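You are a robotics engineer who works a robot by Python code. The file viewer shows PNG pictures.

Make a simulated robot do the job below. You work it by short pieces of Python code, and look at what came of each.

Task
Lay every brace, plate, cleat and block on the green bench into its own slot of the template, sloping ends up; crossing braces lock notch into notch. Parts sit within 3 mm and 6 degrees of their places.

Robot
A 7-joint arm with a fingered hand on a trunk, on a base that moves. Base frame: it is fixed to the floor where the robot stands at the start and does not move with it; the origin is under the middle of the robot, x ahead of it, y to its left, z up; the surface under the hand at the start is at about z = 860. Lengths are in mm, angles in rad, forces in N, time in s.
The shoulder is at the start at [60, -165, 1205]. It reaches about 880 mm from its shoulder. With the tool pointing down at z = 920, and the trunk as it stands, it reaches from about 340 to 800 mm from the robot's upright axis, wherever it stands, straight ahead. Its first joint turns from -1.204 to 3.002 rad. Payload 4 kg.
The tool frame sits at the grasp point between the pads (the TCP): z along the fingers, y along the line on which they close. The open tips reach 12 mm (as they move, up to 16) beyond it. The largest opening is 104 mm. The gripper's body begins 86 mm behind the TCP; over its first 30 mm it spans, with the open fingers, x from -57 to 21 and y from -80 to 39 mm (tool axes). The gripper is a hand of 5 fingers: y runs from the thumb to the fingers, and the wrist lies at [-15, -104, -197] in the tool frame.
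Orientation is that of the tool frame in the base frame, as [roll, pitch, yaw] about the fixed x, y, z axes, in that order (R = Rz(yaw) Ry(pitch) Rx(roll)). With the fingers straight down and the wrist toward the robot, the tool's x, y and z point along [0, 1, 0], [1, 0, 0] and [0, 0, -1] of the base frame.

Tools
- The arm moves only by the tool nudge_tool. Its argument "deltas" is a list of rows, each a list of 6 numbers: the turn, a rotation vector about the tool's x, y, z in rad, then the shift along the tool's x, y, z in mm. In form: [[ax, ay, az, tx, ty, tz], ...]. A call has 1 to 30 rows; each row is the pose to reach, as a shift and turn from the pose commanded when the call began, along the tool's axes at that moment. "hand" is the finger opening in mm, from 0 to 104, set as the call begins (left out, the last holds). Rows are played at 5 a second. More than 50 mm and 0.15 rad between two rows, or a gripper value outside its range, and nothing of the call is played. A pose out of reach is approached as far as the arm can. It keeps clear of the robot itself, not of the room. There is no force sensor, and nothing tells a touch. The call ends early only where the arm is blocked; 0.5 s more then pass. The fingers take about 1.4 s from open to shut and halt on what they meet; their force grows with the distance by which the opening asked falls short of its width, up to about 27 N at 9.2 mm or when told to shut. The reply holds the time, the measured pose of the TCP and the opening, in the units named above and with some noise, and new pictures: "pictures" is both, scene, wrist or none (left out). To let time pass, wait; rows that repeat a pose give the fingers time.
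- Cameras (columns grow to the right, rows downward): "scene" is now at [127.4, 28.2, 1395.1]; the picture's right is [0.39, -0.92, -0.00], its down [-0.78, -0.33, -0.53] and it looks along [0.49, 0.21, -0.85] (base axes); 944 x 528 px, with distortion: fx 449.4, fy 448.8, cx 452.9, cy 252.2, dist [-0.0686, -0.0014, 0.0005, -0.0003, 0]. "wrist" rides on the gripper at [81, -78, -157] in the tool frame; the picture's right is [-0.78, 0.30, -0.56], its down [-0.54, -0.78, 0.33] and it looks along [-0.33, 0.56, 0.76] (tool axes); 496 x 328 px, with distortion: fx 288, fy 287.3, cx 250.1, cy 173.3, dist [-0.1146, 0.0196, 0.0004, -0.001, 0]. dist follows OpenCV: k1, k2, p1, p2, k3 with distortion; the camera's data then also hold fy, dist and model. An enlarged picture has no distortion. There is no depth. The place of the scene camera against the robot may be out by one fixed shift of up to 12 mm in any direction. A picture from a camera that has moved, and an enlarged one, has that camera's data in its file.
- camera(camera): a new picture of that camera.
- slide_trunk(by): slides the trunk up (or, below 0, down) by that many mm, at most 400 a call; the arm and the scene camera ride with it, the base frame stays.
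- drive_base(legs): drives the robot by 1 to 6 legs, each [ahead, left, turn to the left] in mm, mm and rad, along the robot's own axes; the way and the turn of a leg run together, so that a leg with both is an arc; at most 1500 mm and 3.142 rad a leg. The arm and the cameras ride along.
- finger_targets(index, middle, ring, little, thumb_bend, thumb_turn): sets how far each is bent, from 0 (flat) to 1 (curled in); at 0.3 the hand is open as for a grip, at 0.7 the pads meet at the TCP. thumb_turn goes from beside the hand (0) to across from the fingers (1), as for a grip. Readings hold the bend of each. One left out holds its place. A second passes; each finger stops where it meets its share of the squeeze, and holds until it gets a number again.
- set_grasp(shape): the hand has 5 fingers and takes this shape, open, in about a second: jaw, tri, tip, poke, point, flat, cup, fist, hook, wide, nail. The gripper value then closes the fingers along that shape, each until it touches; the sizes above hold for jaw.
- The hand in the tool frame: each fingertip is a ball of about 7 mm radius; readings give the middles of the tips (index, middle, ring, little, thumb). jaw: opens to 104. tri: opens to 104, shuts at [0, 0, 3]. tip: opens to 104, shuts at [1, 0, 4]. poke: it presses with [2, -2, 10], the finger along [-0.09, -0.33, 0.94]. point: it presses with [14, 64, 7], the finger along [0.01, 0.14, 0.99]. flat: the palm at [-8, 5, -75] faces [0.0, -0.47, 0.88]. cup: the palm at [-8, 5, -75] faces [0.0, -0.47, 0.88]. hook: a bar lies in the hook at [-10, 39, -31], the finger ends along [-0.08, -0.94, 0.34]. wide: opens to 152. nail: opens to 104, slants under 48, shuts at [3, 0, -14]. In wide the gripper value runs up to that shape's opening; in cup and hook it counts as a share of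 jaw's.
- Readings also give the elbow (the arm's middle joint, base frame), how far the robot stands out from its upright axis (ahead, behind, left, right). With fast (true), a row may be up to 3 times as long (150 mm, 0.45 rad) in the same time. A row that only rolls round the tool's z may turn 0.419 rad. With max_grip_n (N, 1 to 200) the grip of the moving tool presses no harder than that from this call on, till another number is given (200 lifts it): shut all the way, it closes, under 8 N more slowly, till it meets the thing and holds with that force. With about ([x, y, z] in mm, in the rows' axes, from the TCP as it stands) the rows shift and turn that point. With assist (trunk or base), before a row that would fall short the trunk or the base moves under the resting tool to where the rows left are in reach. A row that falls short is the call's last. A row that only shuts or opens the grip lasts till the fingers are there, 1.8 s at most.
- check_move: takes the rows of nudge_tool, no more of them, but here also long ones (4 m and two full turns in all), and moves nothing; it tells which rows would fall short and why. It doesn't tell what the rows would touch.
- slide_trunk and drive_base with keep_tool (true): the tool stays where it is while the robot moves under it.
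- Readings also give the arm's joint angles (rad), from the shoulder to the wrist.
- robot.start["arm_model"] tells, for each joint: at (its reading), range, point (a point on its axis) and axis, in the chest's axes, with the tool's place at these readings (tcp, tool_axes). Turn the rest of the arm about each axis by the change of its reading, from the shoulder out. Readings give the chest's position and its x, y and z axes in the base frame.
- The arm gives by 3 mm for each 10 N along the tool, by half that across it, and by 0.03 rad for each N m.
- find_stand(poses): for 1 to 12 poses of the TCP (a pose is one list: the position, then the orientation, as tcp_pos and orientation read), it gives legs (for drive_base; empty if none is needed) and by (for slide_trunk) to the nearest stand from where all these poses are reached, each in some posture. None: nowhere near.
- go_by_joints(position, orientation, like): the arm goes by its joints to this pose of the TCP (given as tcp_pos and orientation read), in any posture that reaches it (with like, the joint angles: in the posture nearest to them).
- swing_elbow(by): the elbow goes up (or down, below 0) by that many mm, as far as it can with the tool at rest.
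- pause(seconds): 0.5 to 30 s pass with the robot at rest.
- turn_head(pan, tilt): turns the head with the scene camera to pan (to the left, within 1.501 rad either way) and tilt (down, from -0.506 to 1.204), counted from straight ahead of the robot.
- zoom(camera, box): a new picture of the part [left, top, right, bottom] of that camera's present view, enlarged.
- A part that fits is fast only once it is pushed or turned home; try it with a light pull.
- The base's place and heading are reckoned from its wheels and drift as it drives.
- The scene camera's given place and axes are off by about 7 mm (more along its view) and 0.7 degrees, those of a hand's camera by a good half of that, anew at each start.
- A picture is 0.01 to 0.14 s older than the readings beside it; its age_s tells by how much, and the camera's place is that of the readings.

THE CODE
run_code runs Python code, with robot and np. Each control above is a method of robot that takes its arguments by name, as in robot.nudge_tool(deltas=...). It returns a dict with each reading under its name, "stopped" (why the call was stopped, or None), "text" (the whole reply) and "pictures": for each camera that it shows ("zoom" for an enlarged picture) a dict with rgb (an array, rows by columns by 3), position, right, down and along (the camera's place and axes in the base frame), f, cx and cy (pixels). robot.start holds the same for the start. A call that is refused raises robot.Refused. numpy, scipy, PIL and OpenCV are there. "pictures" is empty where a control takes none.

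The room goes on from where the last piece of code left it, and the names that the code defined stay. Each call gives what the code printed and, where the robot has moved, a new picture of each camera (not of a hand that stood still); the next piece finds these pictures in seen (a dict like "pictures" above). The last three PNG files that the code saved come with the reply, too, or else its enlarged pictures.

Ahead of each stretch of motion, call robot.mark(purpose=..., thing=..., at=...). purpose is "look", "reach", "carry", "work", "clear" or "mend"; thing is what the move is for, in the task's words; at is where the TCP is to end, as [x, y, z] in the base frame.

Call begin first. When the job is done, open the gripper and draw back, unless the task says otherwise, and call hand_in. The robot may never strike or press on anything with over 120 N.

Request:
begin()

```text
The code runs in /workdir/runs/start0.
time: 0.0
tcp_pos: [518.3, -60.1, 1147.6]
orientation: [-3.14, -0.002, 1.571]
opening: 103.3
shape: jaw
bend: [0.3, 0.3, 0.3, 0.3, 0.3, 0.97]
fingertips: [[6.3, 57.8, 2.4], [-10.4, 58.3, 4.3], [-27.8, 59.0, -0.3], [-42.8, 57.2, -19.5], [0.6, -58.8, 2.6]]
joint angles: [1.552, 0.642, -1.091, 2.005, -2.035, 1.813, -1.965]
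elbow: [344.8, -352.9, 1211.2]
trunk travel left (down, up): [-700.0, 210.0]
robot x, y, heading: [-1.2, -1.2, 0.005]
stands out: [595.0, 240.0, 240.0, 432.0]
chest position: [3.4, -2.8, 1205.5]
chest axes: [[1.0, 0.0, -0.0027], [0.0, 1.0, 0.0022], [0.0027, -0.0022, 1.0]]
head pan, tilt: [0.401, 1.007]
at 0 s; pictures: scene, wrist
```

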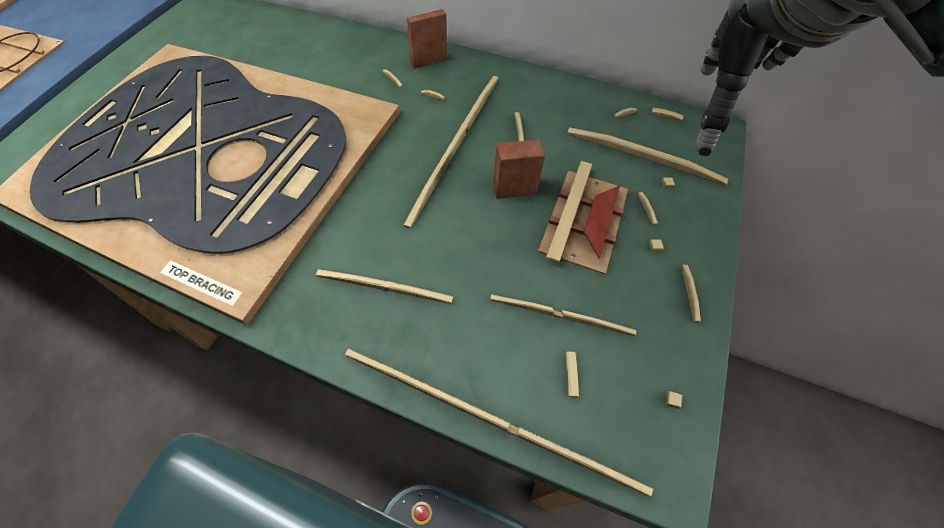

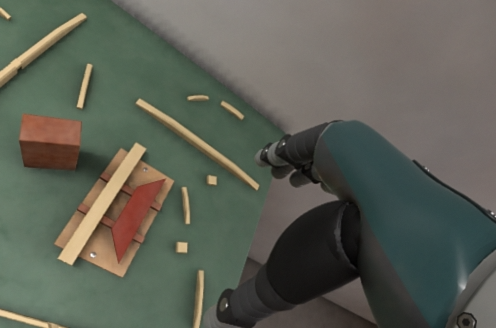

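```python
import os, json
print(os.getcwd())
s=robot.start
for k,v in s.items():
    if k=='pictures':
        for c,p in v.items():
            print(c,{kk:(vv if kk!='rgb' else vv.shape) for kk,vv in p.items()})
    else: print(k,v)
from PIL import Image
z=robot.zoom(camera='scene',box=[0,30,410,330])
print({k:v for k,v in z['pictures']['zoom'].items() if k!='rgb'}, z['pictures']['zoom']['rgb'].shape)
print(z['text'])
```

```text
/workdir/runs/start0
stopped None
text time: 0.0
tcp_pos: [518.3, -60.1, 1147.6]
orientation: [-3.14, -0.002, 1.571]
opening: 103.3
shape: jaw
bend: [0.3, 0.3, 0.3, 0.3, 0.3, 0.97]
fingertips: [[6.3, 57.8, 2.4], [-10.4, 58.3, 4.3], [-27.8, 59.0, -0.3], [-42.8, 57.2, -19.5], [0.6, -58.8, 2.6]]
joint angles: [1.552, 0.642, -1.091, 2.005, -2.035, 1.813, -1.965]
elbow: [344.8, -352.9, 1211.2]
trunk travel left (down, up): [-700.0, 210.0]
robot x, y, heading: [-1.2, -1.2, 0.005]
stands out: [595.0, 240.0, 240.0, 432.0]
chest position: [3.4, -2.8, 1205.5]
chest axes: [[1.0, 0.0, -0.0027], [0.0, 1.0, 0.0022], [0.0027, -0.0022, 1.0]]
head pan, tilt: [0.401, 1.007]
time 0.0
tcp_pos [518.3, -60.1, 1147.6]
orientation [-3.14, -0.002, 1.571]
opening 103.3
shape jaw
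bend [0.3, 0.3, 0.3, 0.3, 0.3, 0.97]
fingertips [[6.3, 57.8, 2.4], [-10.4, 58.3, 4.3], [-27.8, 59.0, -0.3], [-42.8, 57.2, -19.5], [0.6, -58.8, 2.6]]
joint angles [1.552, 0.642, -1.091, 2.005, -2.035, 1.813, -1.965]
elbow [344.8, -352.9, 1211.2]
trunk travel left (down, up) [-700.0, 210.0]
robot x, y, heading [-1.2, -1.2, 0.005]
stands out [595.0, 240.0, 240.0, 432.0]
chest position [3.4, -2.8, 1205.5]
chest axes [[1.0, 0.0, -0.0027], [0.0, 1.0, 0.0022], [0.0027, -0.0022, 1.0]]
head pan, tilt [0.401, 1.007]
scene {'position': array([ 127.4,   28.2, 1395.1]), 'right': array([ 0.39  , -0.9208, -0.003 ]), 'down': array([-0.7796, -0.3284, -0.5333]), 'along': array([ 0.4901,  0.2104, -0.8459]), 'f': 449.4, 'cx': 452.9, 'cy': 252.2, 'fy': 448.8, 'dist': array([-0.0686, -0.0014,  0.0005, -0.0003,  0.    ]), 'model': 'radial', 'age_s': 0.035, 'rgb': (528, 944, 3)}
wrist {'position': array([ 441. ,   21.7, 1302.7]), 'right': array([ 0.2965, -0.7762,  0.5565]), 'down': array([-0.7765, -0.5352, -0.3327]), 'along': array([ 0.556 , -0.3334, -0.7614]), 'f': 288.0, 'cx': 250.1, 'cy': 173.3, 'fy': 287.3, 'dist': array([-0.1146,  0.0196,  0.0004, -0.001 ,  0.    ]), 'model': 'radial', 'age_s': 0.02, 'rgb': (328, 496, 3)}
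arm_model {'at': [1.55125, 0.64211, -1.09153, 2.00608, -2.03575, 1.81322, -1.96472], 'range': [[-1.15192, 2.96706], [-0.40143, 2.56563], [-2.56563, 2.56563], [0.03491, 2.51327], [-2.86234, 2.86234], [-2.00713, 2.00713], [-3.00197, 3.00197]], 'point': [[56.8, -92.4, 0.3], [56.8, -162.4, 0.4], [138.4, -223.5, -0.8], [339.8, -351.8, 5.3], [374.3, -264.7, 51.2], [407.2, -69.4, 141.2], [440.5, -69.5, 97.4]], 'axis': [[0.0, -1.0, 0.0022], [-0.0168, -0.0022, -0.9999], [0.8007, -0.599, -0.0122], [-0.2612, -0.3673, 0.8927], [0.1512, 0.8978, 0.4136], [-0.735, 0.3819, -0.5602], [0.6053, -0.0026, -0.796]], 'slides': [False, False, False, False, False, False, False], 'tcp': [512.5, -55.0, -55.6], 'tool_axes': [[-0.0001, 1.0, -0.0034], [1.0, 0.0001, 0.0044], [0.0044, -0.0034, -1.0]]}
{'position': array([ 127.4,   28.2, 1395.1]), 'right': array([ 0.39  , -0.9208, -0.003 ]), 'down': array([-0.7796, -0.3284, -0.5333]), 'along': array([ 0.4901,  0.2104, -0.8459]), 'f': 698.8, 'cx': 902.3, 'cy': 390.7, 'age_s': 0.035} (523, 944, 3)
1.55 times; it has an f, cx and cy of its own
at 0 s; pictures: 002_zoom.png
```

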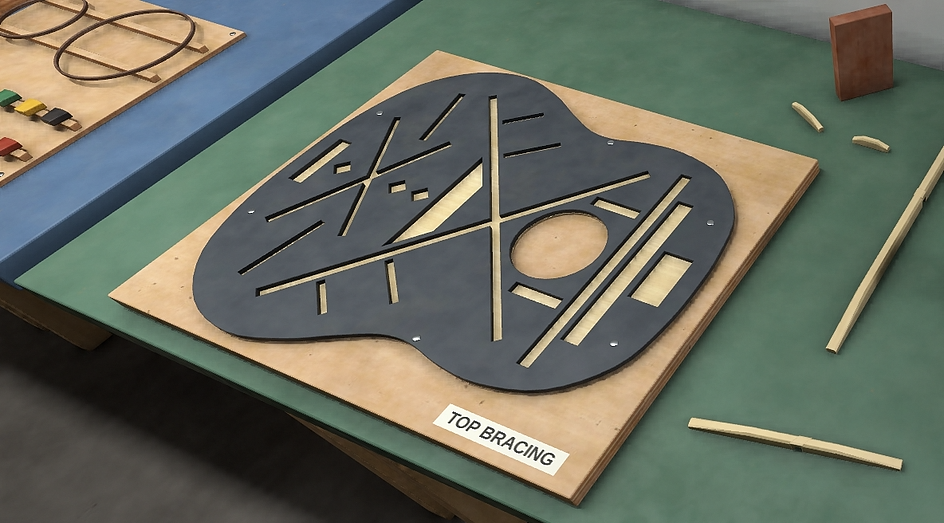

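```python
import cv2
from PIL import Image
from scipy.spatial.transform import Rotation as Rot
def save(pic,name):
    Image.fromarray(pic['rgb'] if isinstance(pic,dict) else pic).save(name)
Z={}
def zoom(box,name=None,cam='scene'):
    p=robot.zoom(camera=cam,box=list(box))['pictures']['zoom']
    if name: Z[name]=p
    return p
def ray(p,u,v):
    if 'dist' in p and p['dist'] is not None:
        K=np.array([[p['f'],0,p['cx']],[0,p.get('fy',p['f']),p['cy']],[0,0,1]])
        x,y=cv2.undistortPointsIter(np.array([[[u,v]]],float),K,np.array(p['dist']),None,None,(3,50,1e-9))[0,0]
    else:
        x=(u-p['cx'])/p['f'];y=(v-p['cy'])/p['f']
    d=np.array(p['along'])+x*np.array(p['right'])+y*np.array(p['down'])
    return np.array(p['position']),d/np.linalg.norm(d)
def hit(p,u,v,z):
    o,d=ray(p,u,v); return o+d*(z-o[2])/d[2]
def proj(p,P):
    P=np.atleast_2d(np.array(P,float))-np.array(p['position'])
    x=P@np.array(p['right']);y=P@np.array(p['down']);w=P@np.array(p['along'])
    x=x/w;y=y/w
    if 'dist' in p and p['dist'] is not None:
        k1,k2,p1,p2,k3=p['dist'];r2=x*x+y*y;ra=1+k1*r2+k2*r2*r2+k3*r2**3
        x,y=x*ra+2*p1*x*y+p2*(r2+2*x*x),y*ra+p1*(r2+2*y*y)+2*p2*x*y
    return np.stack([p['f']*x+p['cx'],p.get('fy',p['f'])*y+p['cy']],1)
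a=zoom([360,0,600,135],'a');b=zoom([520,80,760,215],'b');c=zoom([510,150,750,285],'c')
for k in 'abc': print(Z[k]['f'],Z[k]['rgb'].shape)
```

```text
1644.3 (523, 944, 3)
1632.8 (523, 944, 3)
1676.1 (523, 944, 3)
at 0 s; pictures: 003_zoom.png, 004_zoom.png, 005_zoom.png
```

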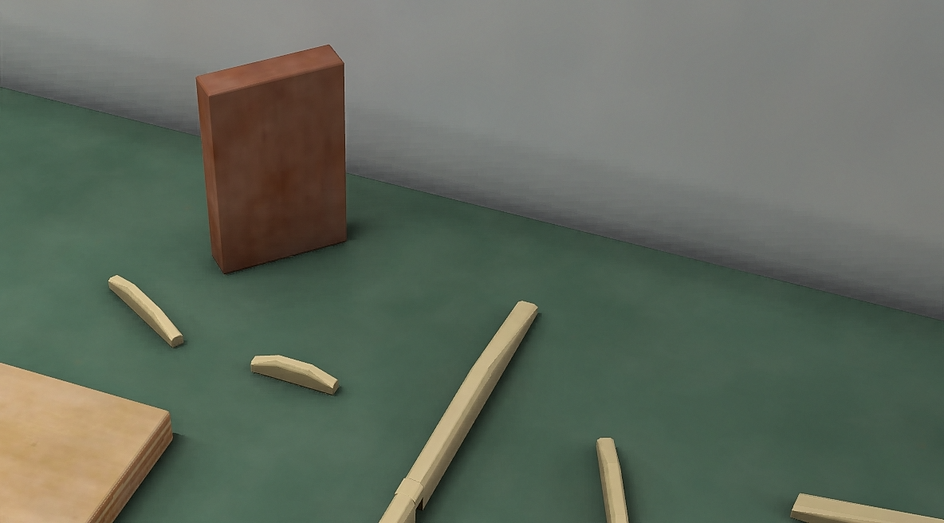

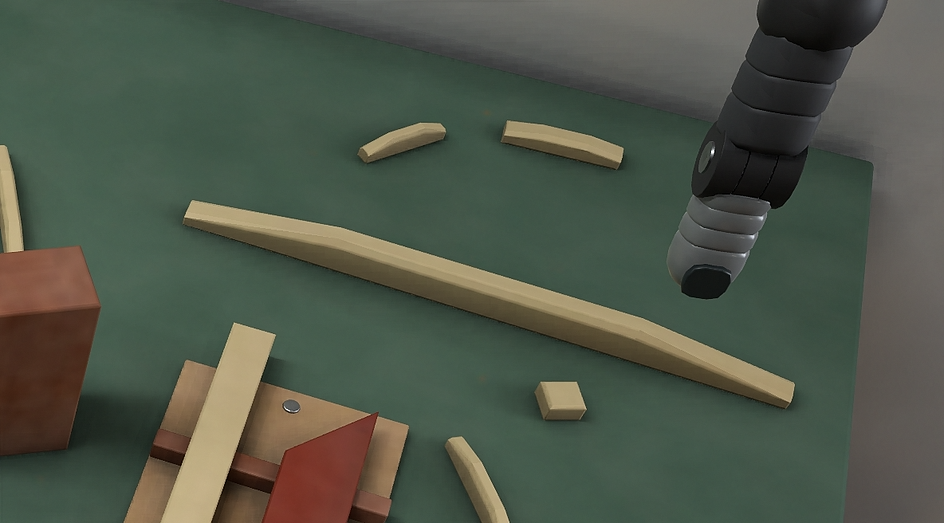

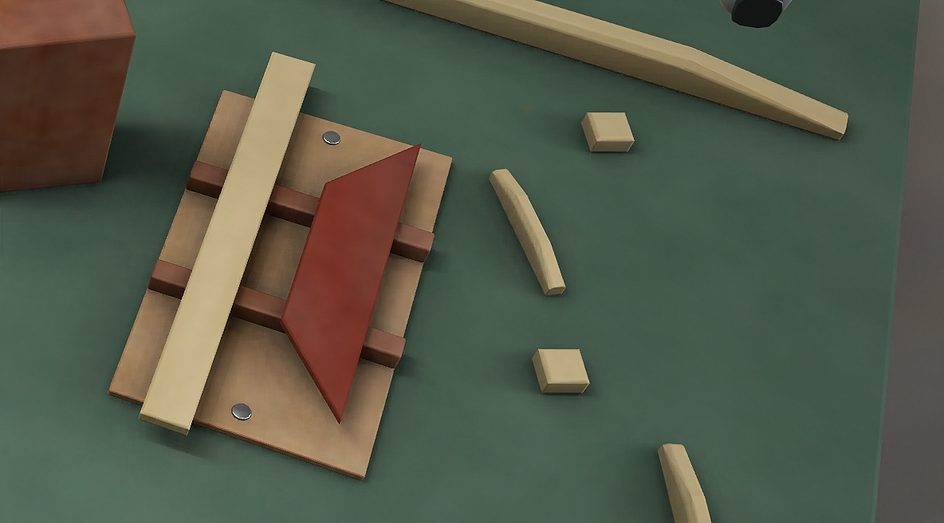

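```python
zoom([300,230,540,365],'d');zoom([480,250,740,420],'e');zoom([335,330,690,520],'f')
```

```text
at 0 s; pictures: 006_zoom.png, 007_zoom.png, 008_zoom.png
```

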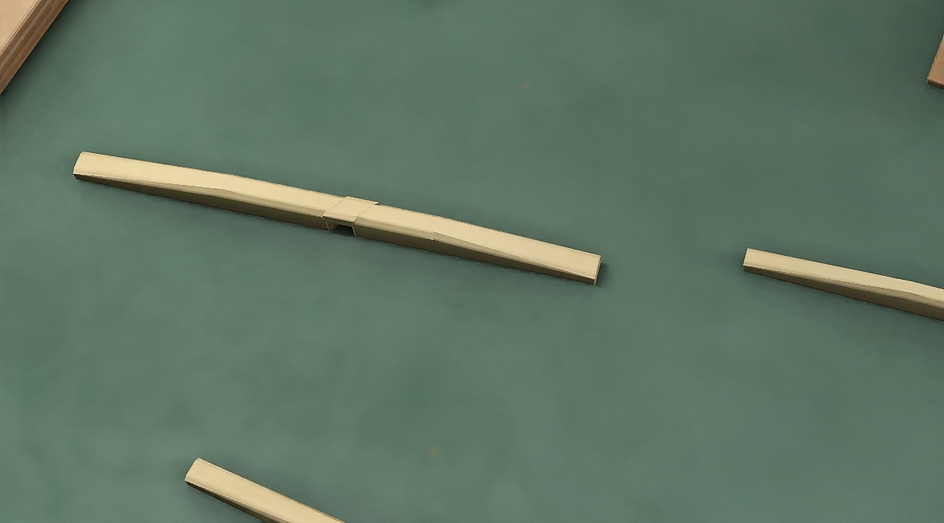

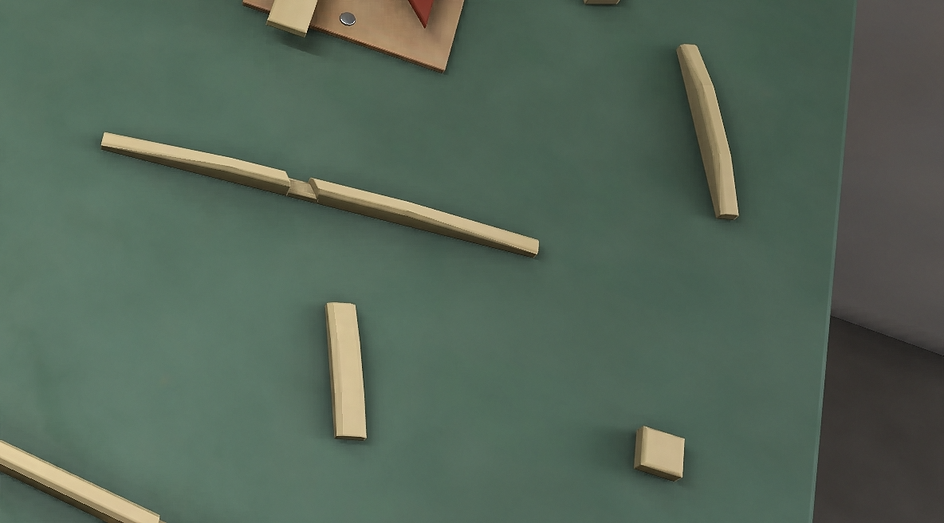

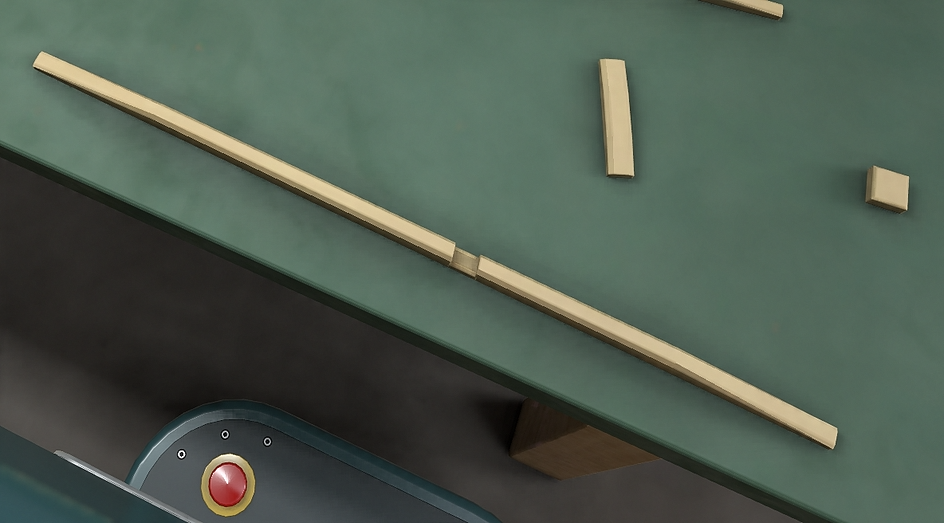

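```python
def ortho(pics,x0,x1,y0,y1,z,s=1.0,grid=50):
    # image: up = +x, left = +y
    H=int((x1-x0)*s);W=int((y1-y0)*s)
    X=x1-(np.arange(H)+0.5)/s;Y=y1-(np.arange(W)+0.5)/s
    XX,YY=np.meshgrid(X,Y,indexing='ij')
    P=np.stack([XX.ravel(),YY.ravel(),np.full(XX.size,z)],1)
    out=np.zeros((H,W,3),np.uint8)
    for p in pics:
        uv=proj(p,P).reshape(H,W,2).astype(np.float32)
        h,w=p['rgb'].shape[:2]
        m=(uv[...,0]>=1)&(uv[...,0]<w-2)&(uv[...,1]>=1)&(uv[...,1]<h-2)
        im=cv2.remap(np.ascontiguousarray(p['rgb']),uv[...,0],uv[...,1],cv2.INTER_CUBIC)
        out[m]=im[m]
    if grid:
        o=out.copy()
        for x in np.arange(np.ceil(x0/grid)*grid,x1,grid):
            r=int(round((x1-x)*s-0.5));cv2.line(o,(0,r),(W,r),(255,255,255),1)
        for y in np.arange(np.ceil(y0/grid)*grid,y1,grid):
            c=int(round((y1-y)*s-0.5));cv2.line(o,(c,0),(c,H),(255,255,255),1)
        out=cv2.addWeighted(out,0.8,o,0.2,0)
        for x in np.arange(np.ceil(x0/grid)*grid,x1,grid):
            r=int((x1-x)*s);cv2.putText(out,str(int(x)),(2,r-2),0,0.4,(255,255,0),1)
        for y in np.arange(np.ceil(y0/grid)*grid,y1,grid):
            c=int((y1-y)*s);cv2.putText(out,str(int(y)),(c+2,12),0,0.4,(255,255,0),1)
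    return out
def tiles(box,w=157,h=87,ov=0.15,cam='scene'):
    out=[]
    l,t,r,b=box
    nx=max(1,int(np.ceil((r-l-w)/(w*(1-ov))))+1);ny=max(1,int(np.ceil((b-t-h)/(h*(1-ov))))+1)
    for u in np.linspace(l,r-w,nx):
        for v in np.linspace(t,b-h,ny):
            out.append(zoom([int(u),int(v),int(u)+w,int(v)+h],cam=cam))
    return out
import time
t=time.time()
S0=robot.start['pictures']['scene']
T0=tiles([0,0,790,528],236,131)
print(len(T0),time.time()-t)
save(ortho([S0]+T0,150,900,-400,1000,860,1.0),'o1.png')
```

```text
20 29.865501165390015
at 0 s; pictures: o1.png
```

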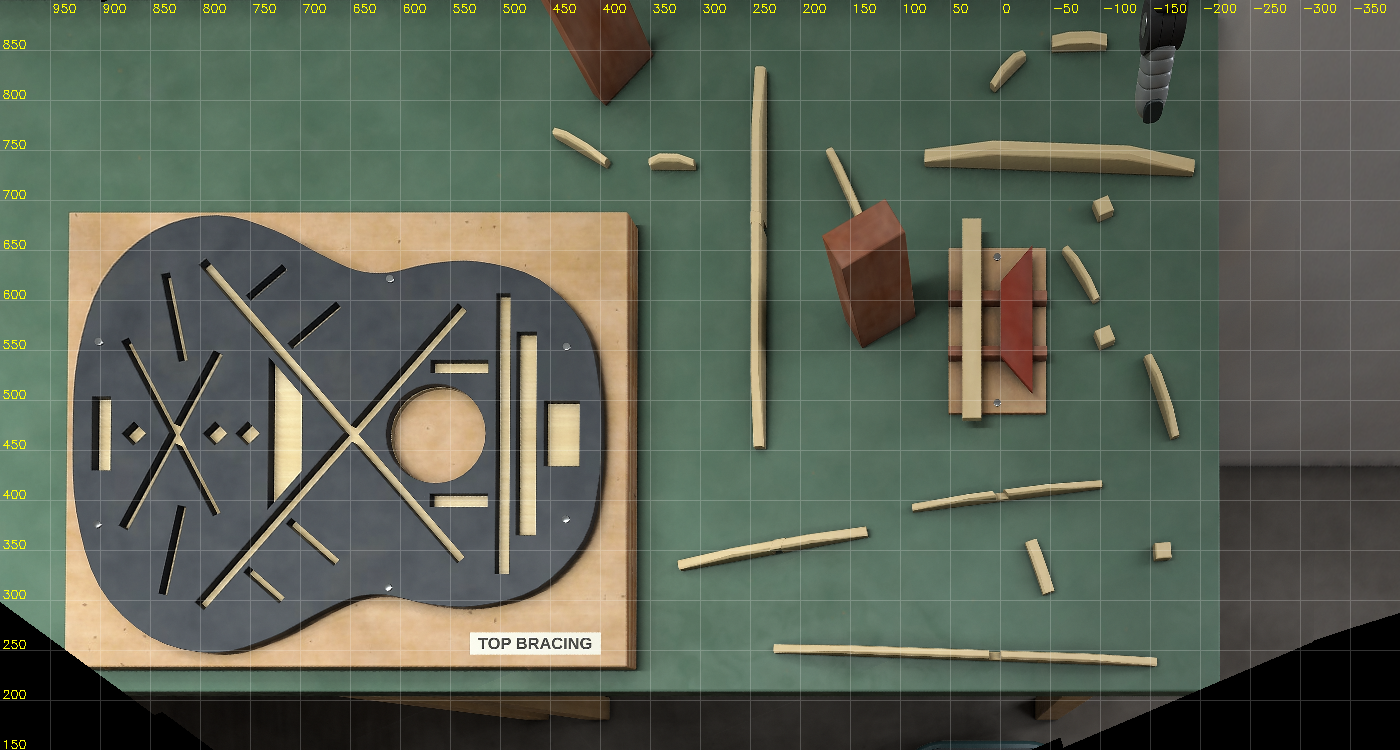

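```python
W0=robot.start['pictures']['wrist']
def zat(pic,P,cam='scene',w=None):
    u,v=proj(pic,P)[0]
    H,W=pic['rgb'].shape[:2]
    if w is None: w=W/6
    h=w*H/W
    l=min(max(u-w/2,0),W-w);t=min(max(v-h/2,0),H-h)
    return zoom([int(round(l)),int(round(t)),int(round(l+w)),int(round(t+h))],cam=cam)
a=zoom([150,60,400,225],'w1',cam='wrist')
b=zoom([0,50,250,215],'w2',cam='wrist')
c=zoom([20,130,320,328],'w3',cam='wrist')
print(a['rgb'].shape,a['f'])
```

```text
(324, 496, 3) 538.1
at 0 s; pictures: 029_zoom.png, 030_zoom.png, 031_zoom.png
```

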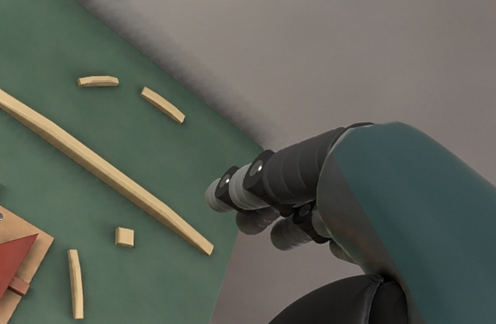

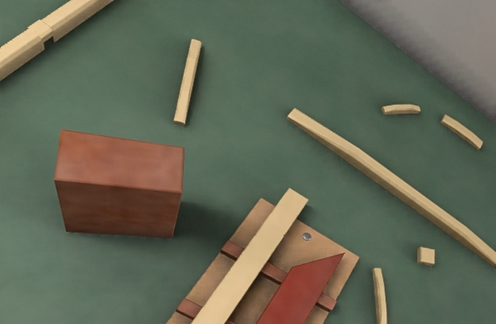

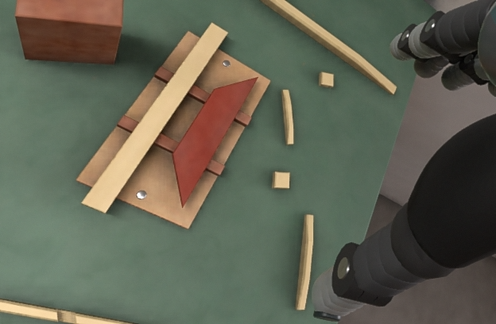

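```python
Z['t1']=zat(S0,[420,490,860]);Z['t2']=zat(S0,[470,690,860]);Z['t3']=zat(S0,[470,830,860])
```

```text
at 0 s; pictures: 032_zoom.png, 033_zoom.png, 034_zoom.png
```

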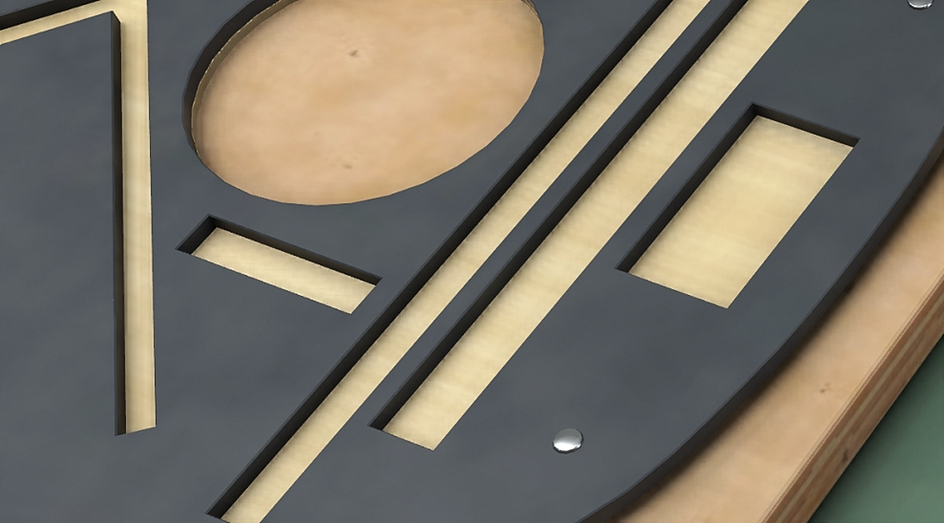

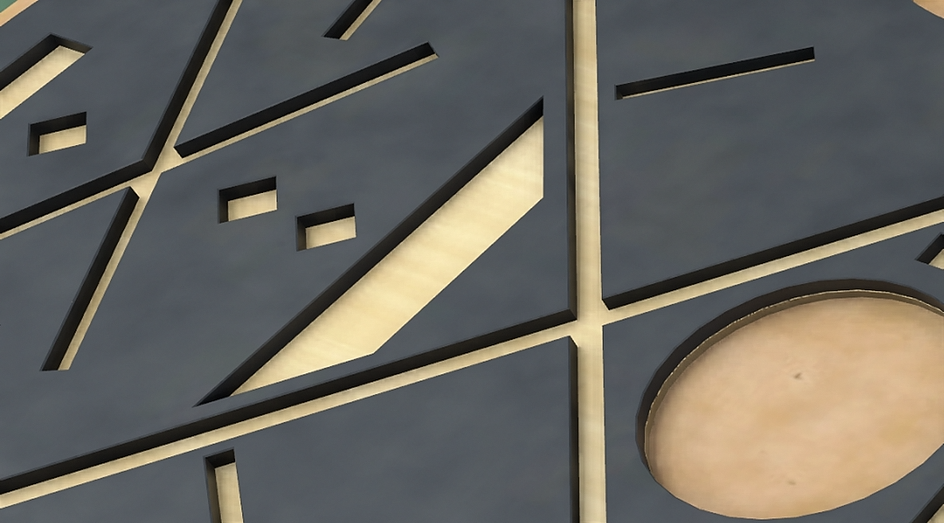

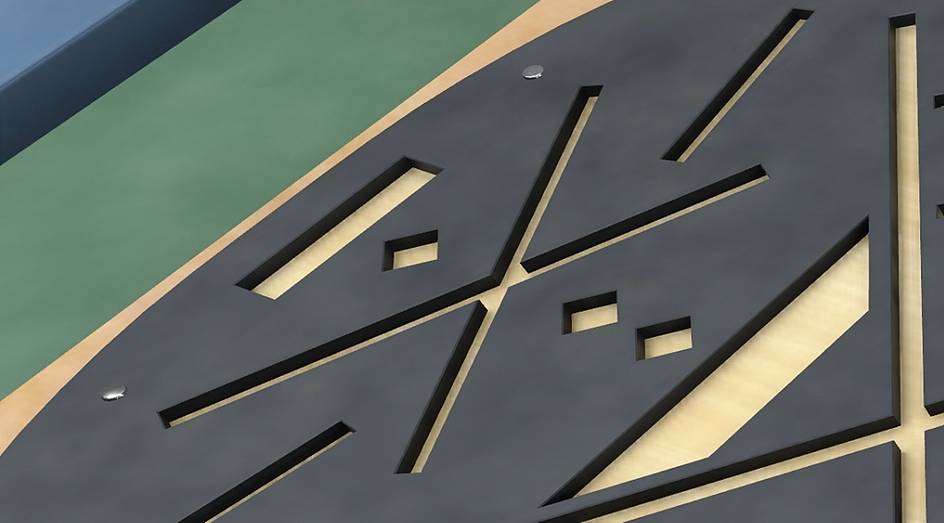

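```python
Z['p1']=zat(S0,[330,-90,865]);Z['p2']=zat(S0,[580,110,890]);Z['p3']=zat(S0,[240,0,865])
```

```text
at 0 s; pictures: 035_zoom.png, 036_zoom.png, 037_zoom.png
```

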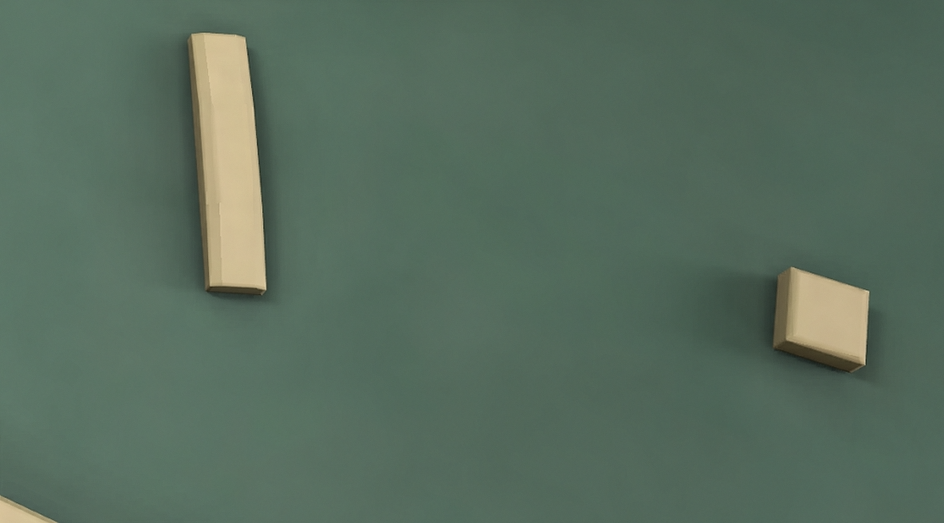

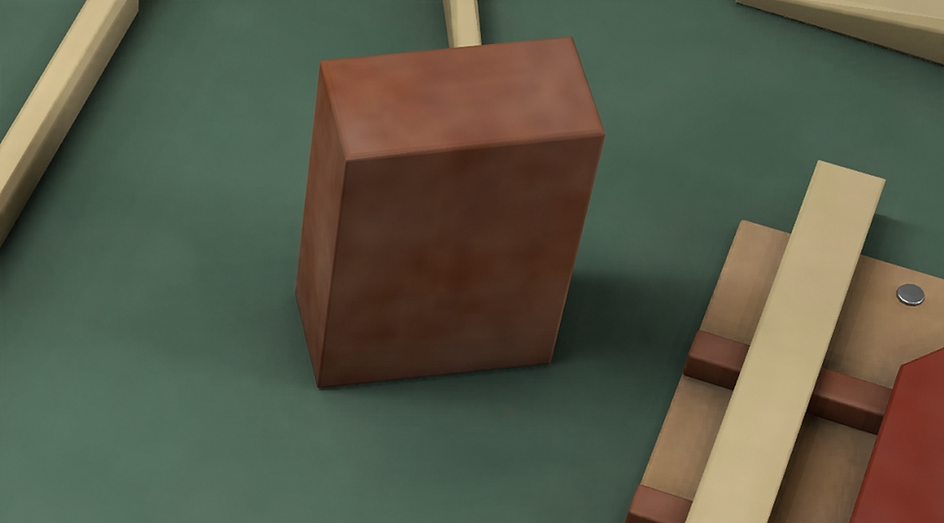

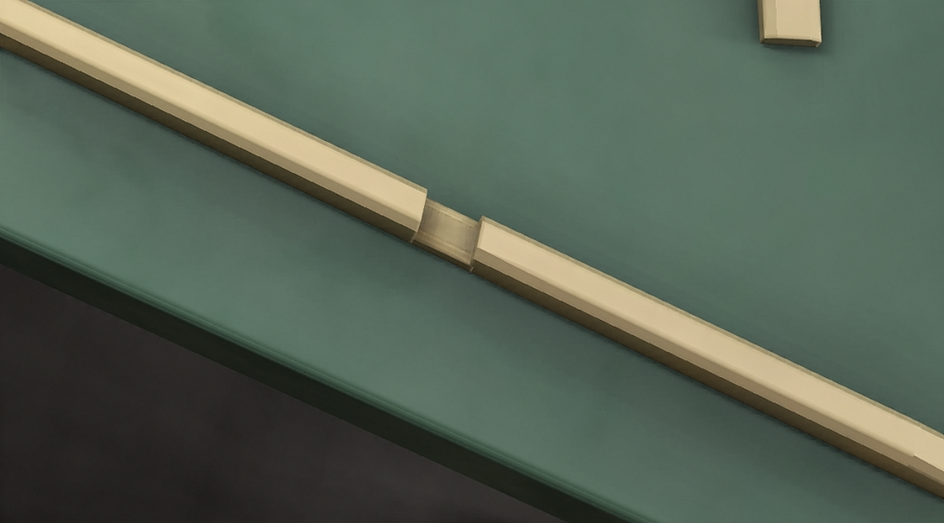

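```python
Z['c1']=zat(S0,[270,420,860]);Z['c2']=zat(S0,[800,385,890]);Z['c3']=zat(S0,[530,0,870])
```

```text
at 0 s; pictures: 038_zoom.png, 039_zoom.png, 040_zoom.png
```

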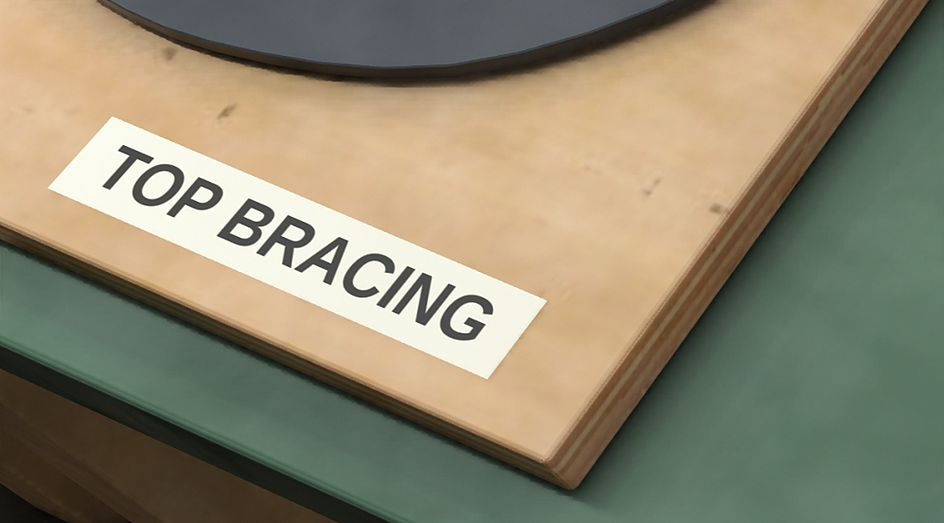

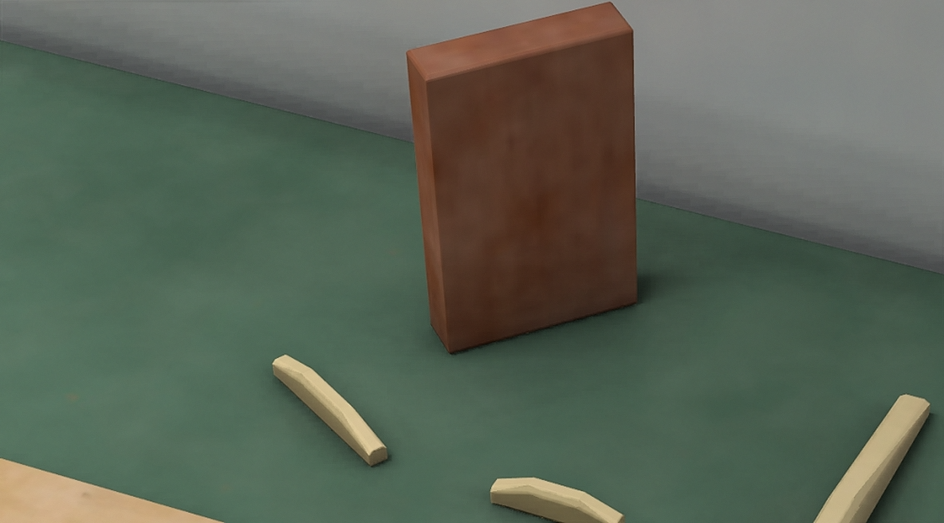

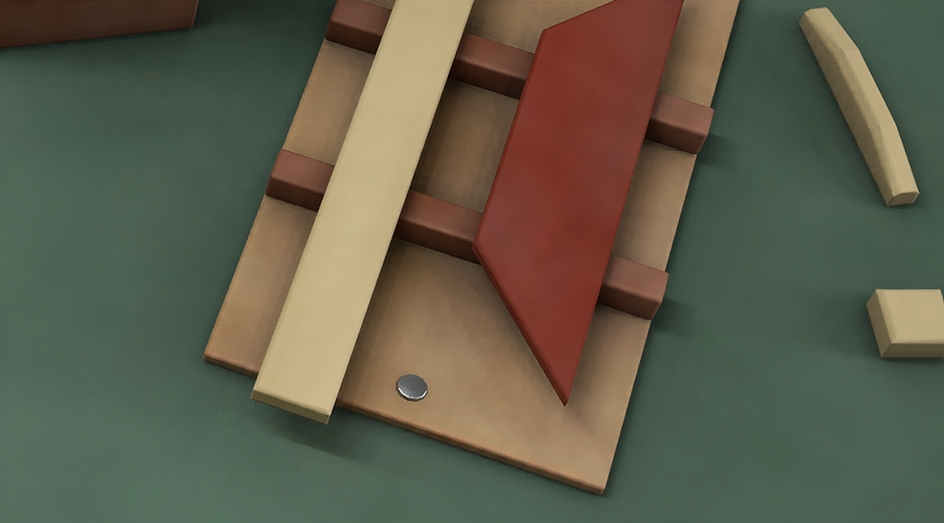

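```python
def vh(p,bot,top,z0=860):
    B=hit(p,*bot,z0);o,d=ray(p,*top)
    t=np.dot(B[:2]-o[:2],d[:2])/np.dot(d[:2],d[:2]);return B.round(1),round((o+t*d)[2]-z0,1)
print('board',vh(Z['c1'],(573,491),(550,462)))
print('tail',vh(Z['c2'],(450,353),(427,82)),vh(Z['c2'],(637,302),(633,32)))
print('neck',vh(Z['p2'],(318,388),(346,160)),vh(Z['p2'],(552,362),(605,134)))
print('cleat',vh(Z['p1'],(773,348),(787,340)),vh(Z['p1'],(851,373),(866,365)))
print('slot',vh(Z['t1'],(761,116),(752,102),881),vh(Z['t1'],(216,227),(209,214),881))
print('rack',vh(Z['c3'],(601,496),(604,490)),vh(Z['c3'],(650,318),(661,304),864))
print('pops',vh(Z['c3'],(327,424),(331,416),874))
for uv in [(320,61),(573,37),(605,134),(346,160)]: print(hit(Z['p2'],*uv,950).round(1))
for uv in [(407,52),(611,2),(633,32),(427,82)]: print(hit(Z['c2'],*uv,960).round(1))
print('chest',hit(S0,190,435,1290),hit(S0,380,510,1290),'base',hit(S0,420,487,300),hit(S0,420,487,200))
TT0=tiles([20,45,360,265])
save(ortho([S0]+TT0,230,680,370,900,887,2.5),'o2.png')
```

```text
board (array([230.2, 363.8, 860. ]), np.float64(14.7))
tail (array([794.5, 393.8, 860. ]), np.float64(94.6)) (array([845. , 346.3, 860. ]), np.float64(94.2))
neck (array([551.6, 137.5, 860. ]), np.float64(84.1)) (array([583.6,  83.9, 860. ]), np.float64(83.5))
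cleat (array([ 338.5, -153.9,  860. ]), np.float64(7.0)) (array([ 339.7, -169.4,  860. ]), np.float64(7.0))
slot (array([481.7, 434.1, 881. ]), np.float64(5.8)) (array([392.7, 544.3, 881. ]), np.float64(4.8))
rack (array([485.2, -45.8, 860. ]), np.float64(2.7)) (array([536. , -45.2, 864. ]), np.float64(6.7))
pops (array([470.1,  18.8, 874. ]), np.float64(3.7))
[573.7 152.6 950. ]
[604.6  99.7 950. ]
[577.   83.5 950. ]
[546.  136.2 950. ]
[798.6 402.  960. ]
[848.5 355.2 960. ]
[835.6 342.1 960. ]
[786.3 389.2 960. ]
chest [ 119.89365273   90.19584947 1290.        ] [ 124.31779446   43.61480545 1290.        ] base [171.1806817  128.87680523 300.        ] [175.17855237 138.07019444 200.        ]
at 0 s; pictures: o2.png
```

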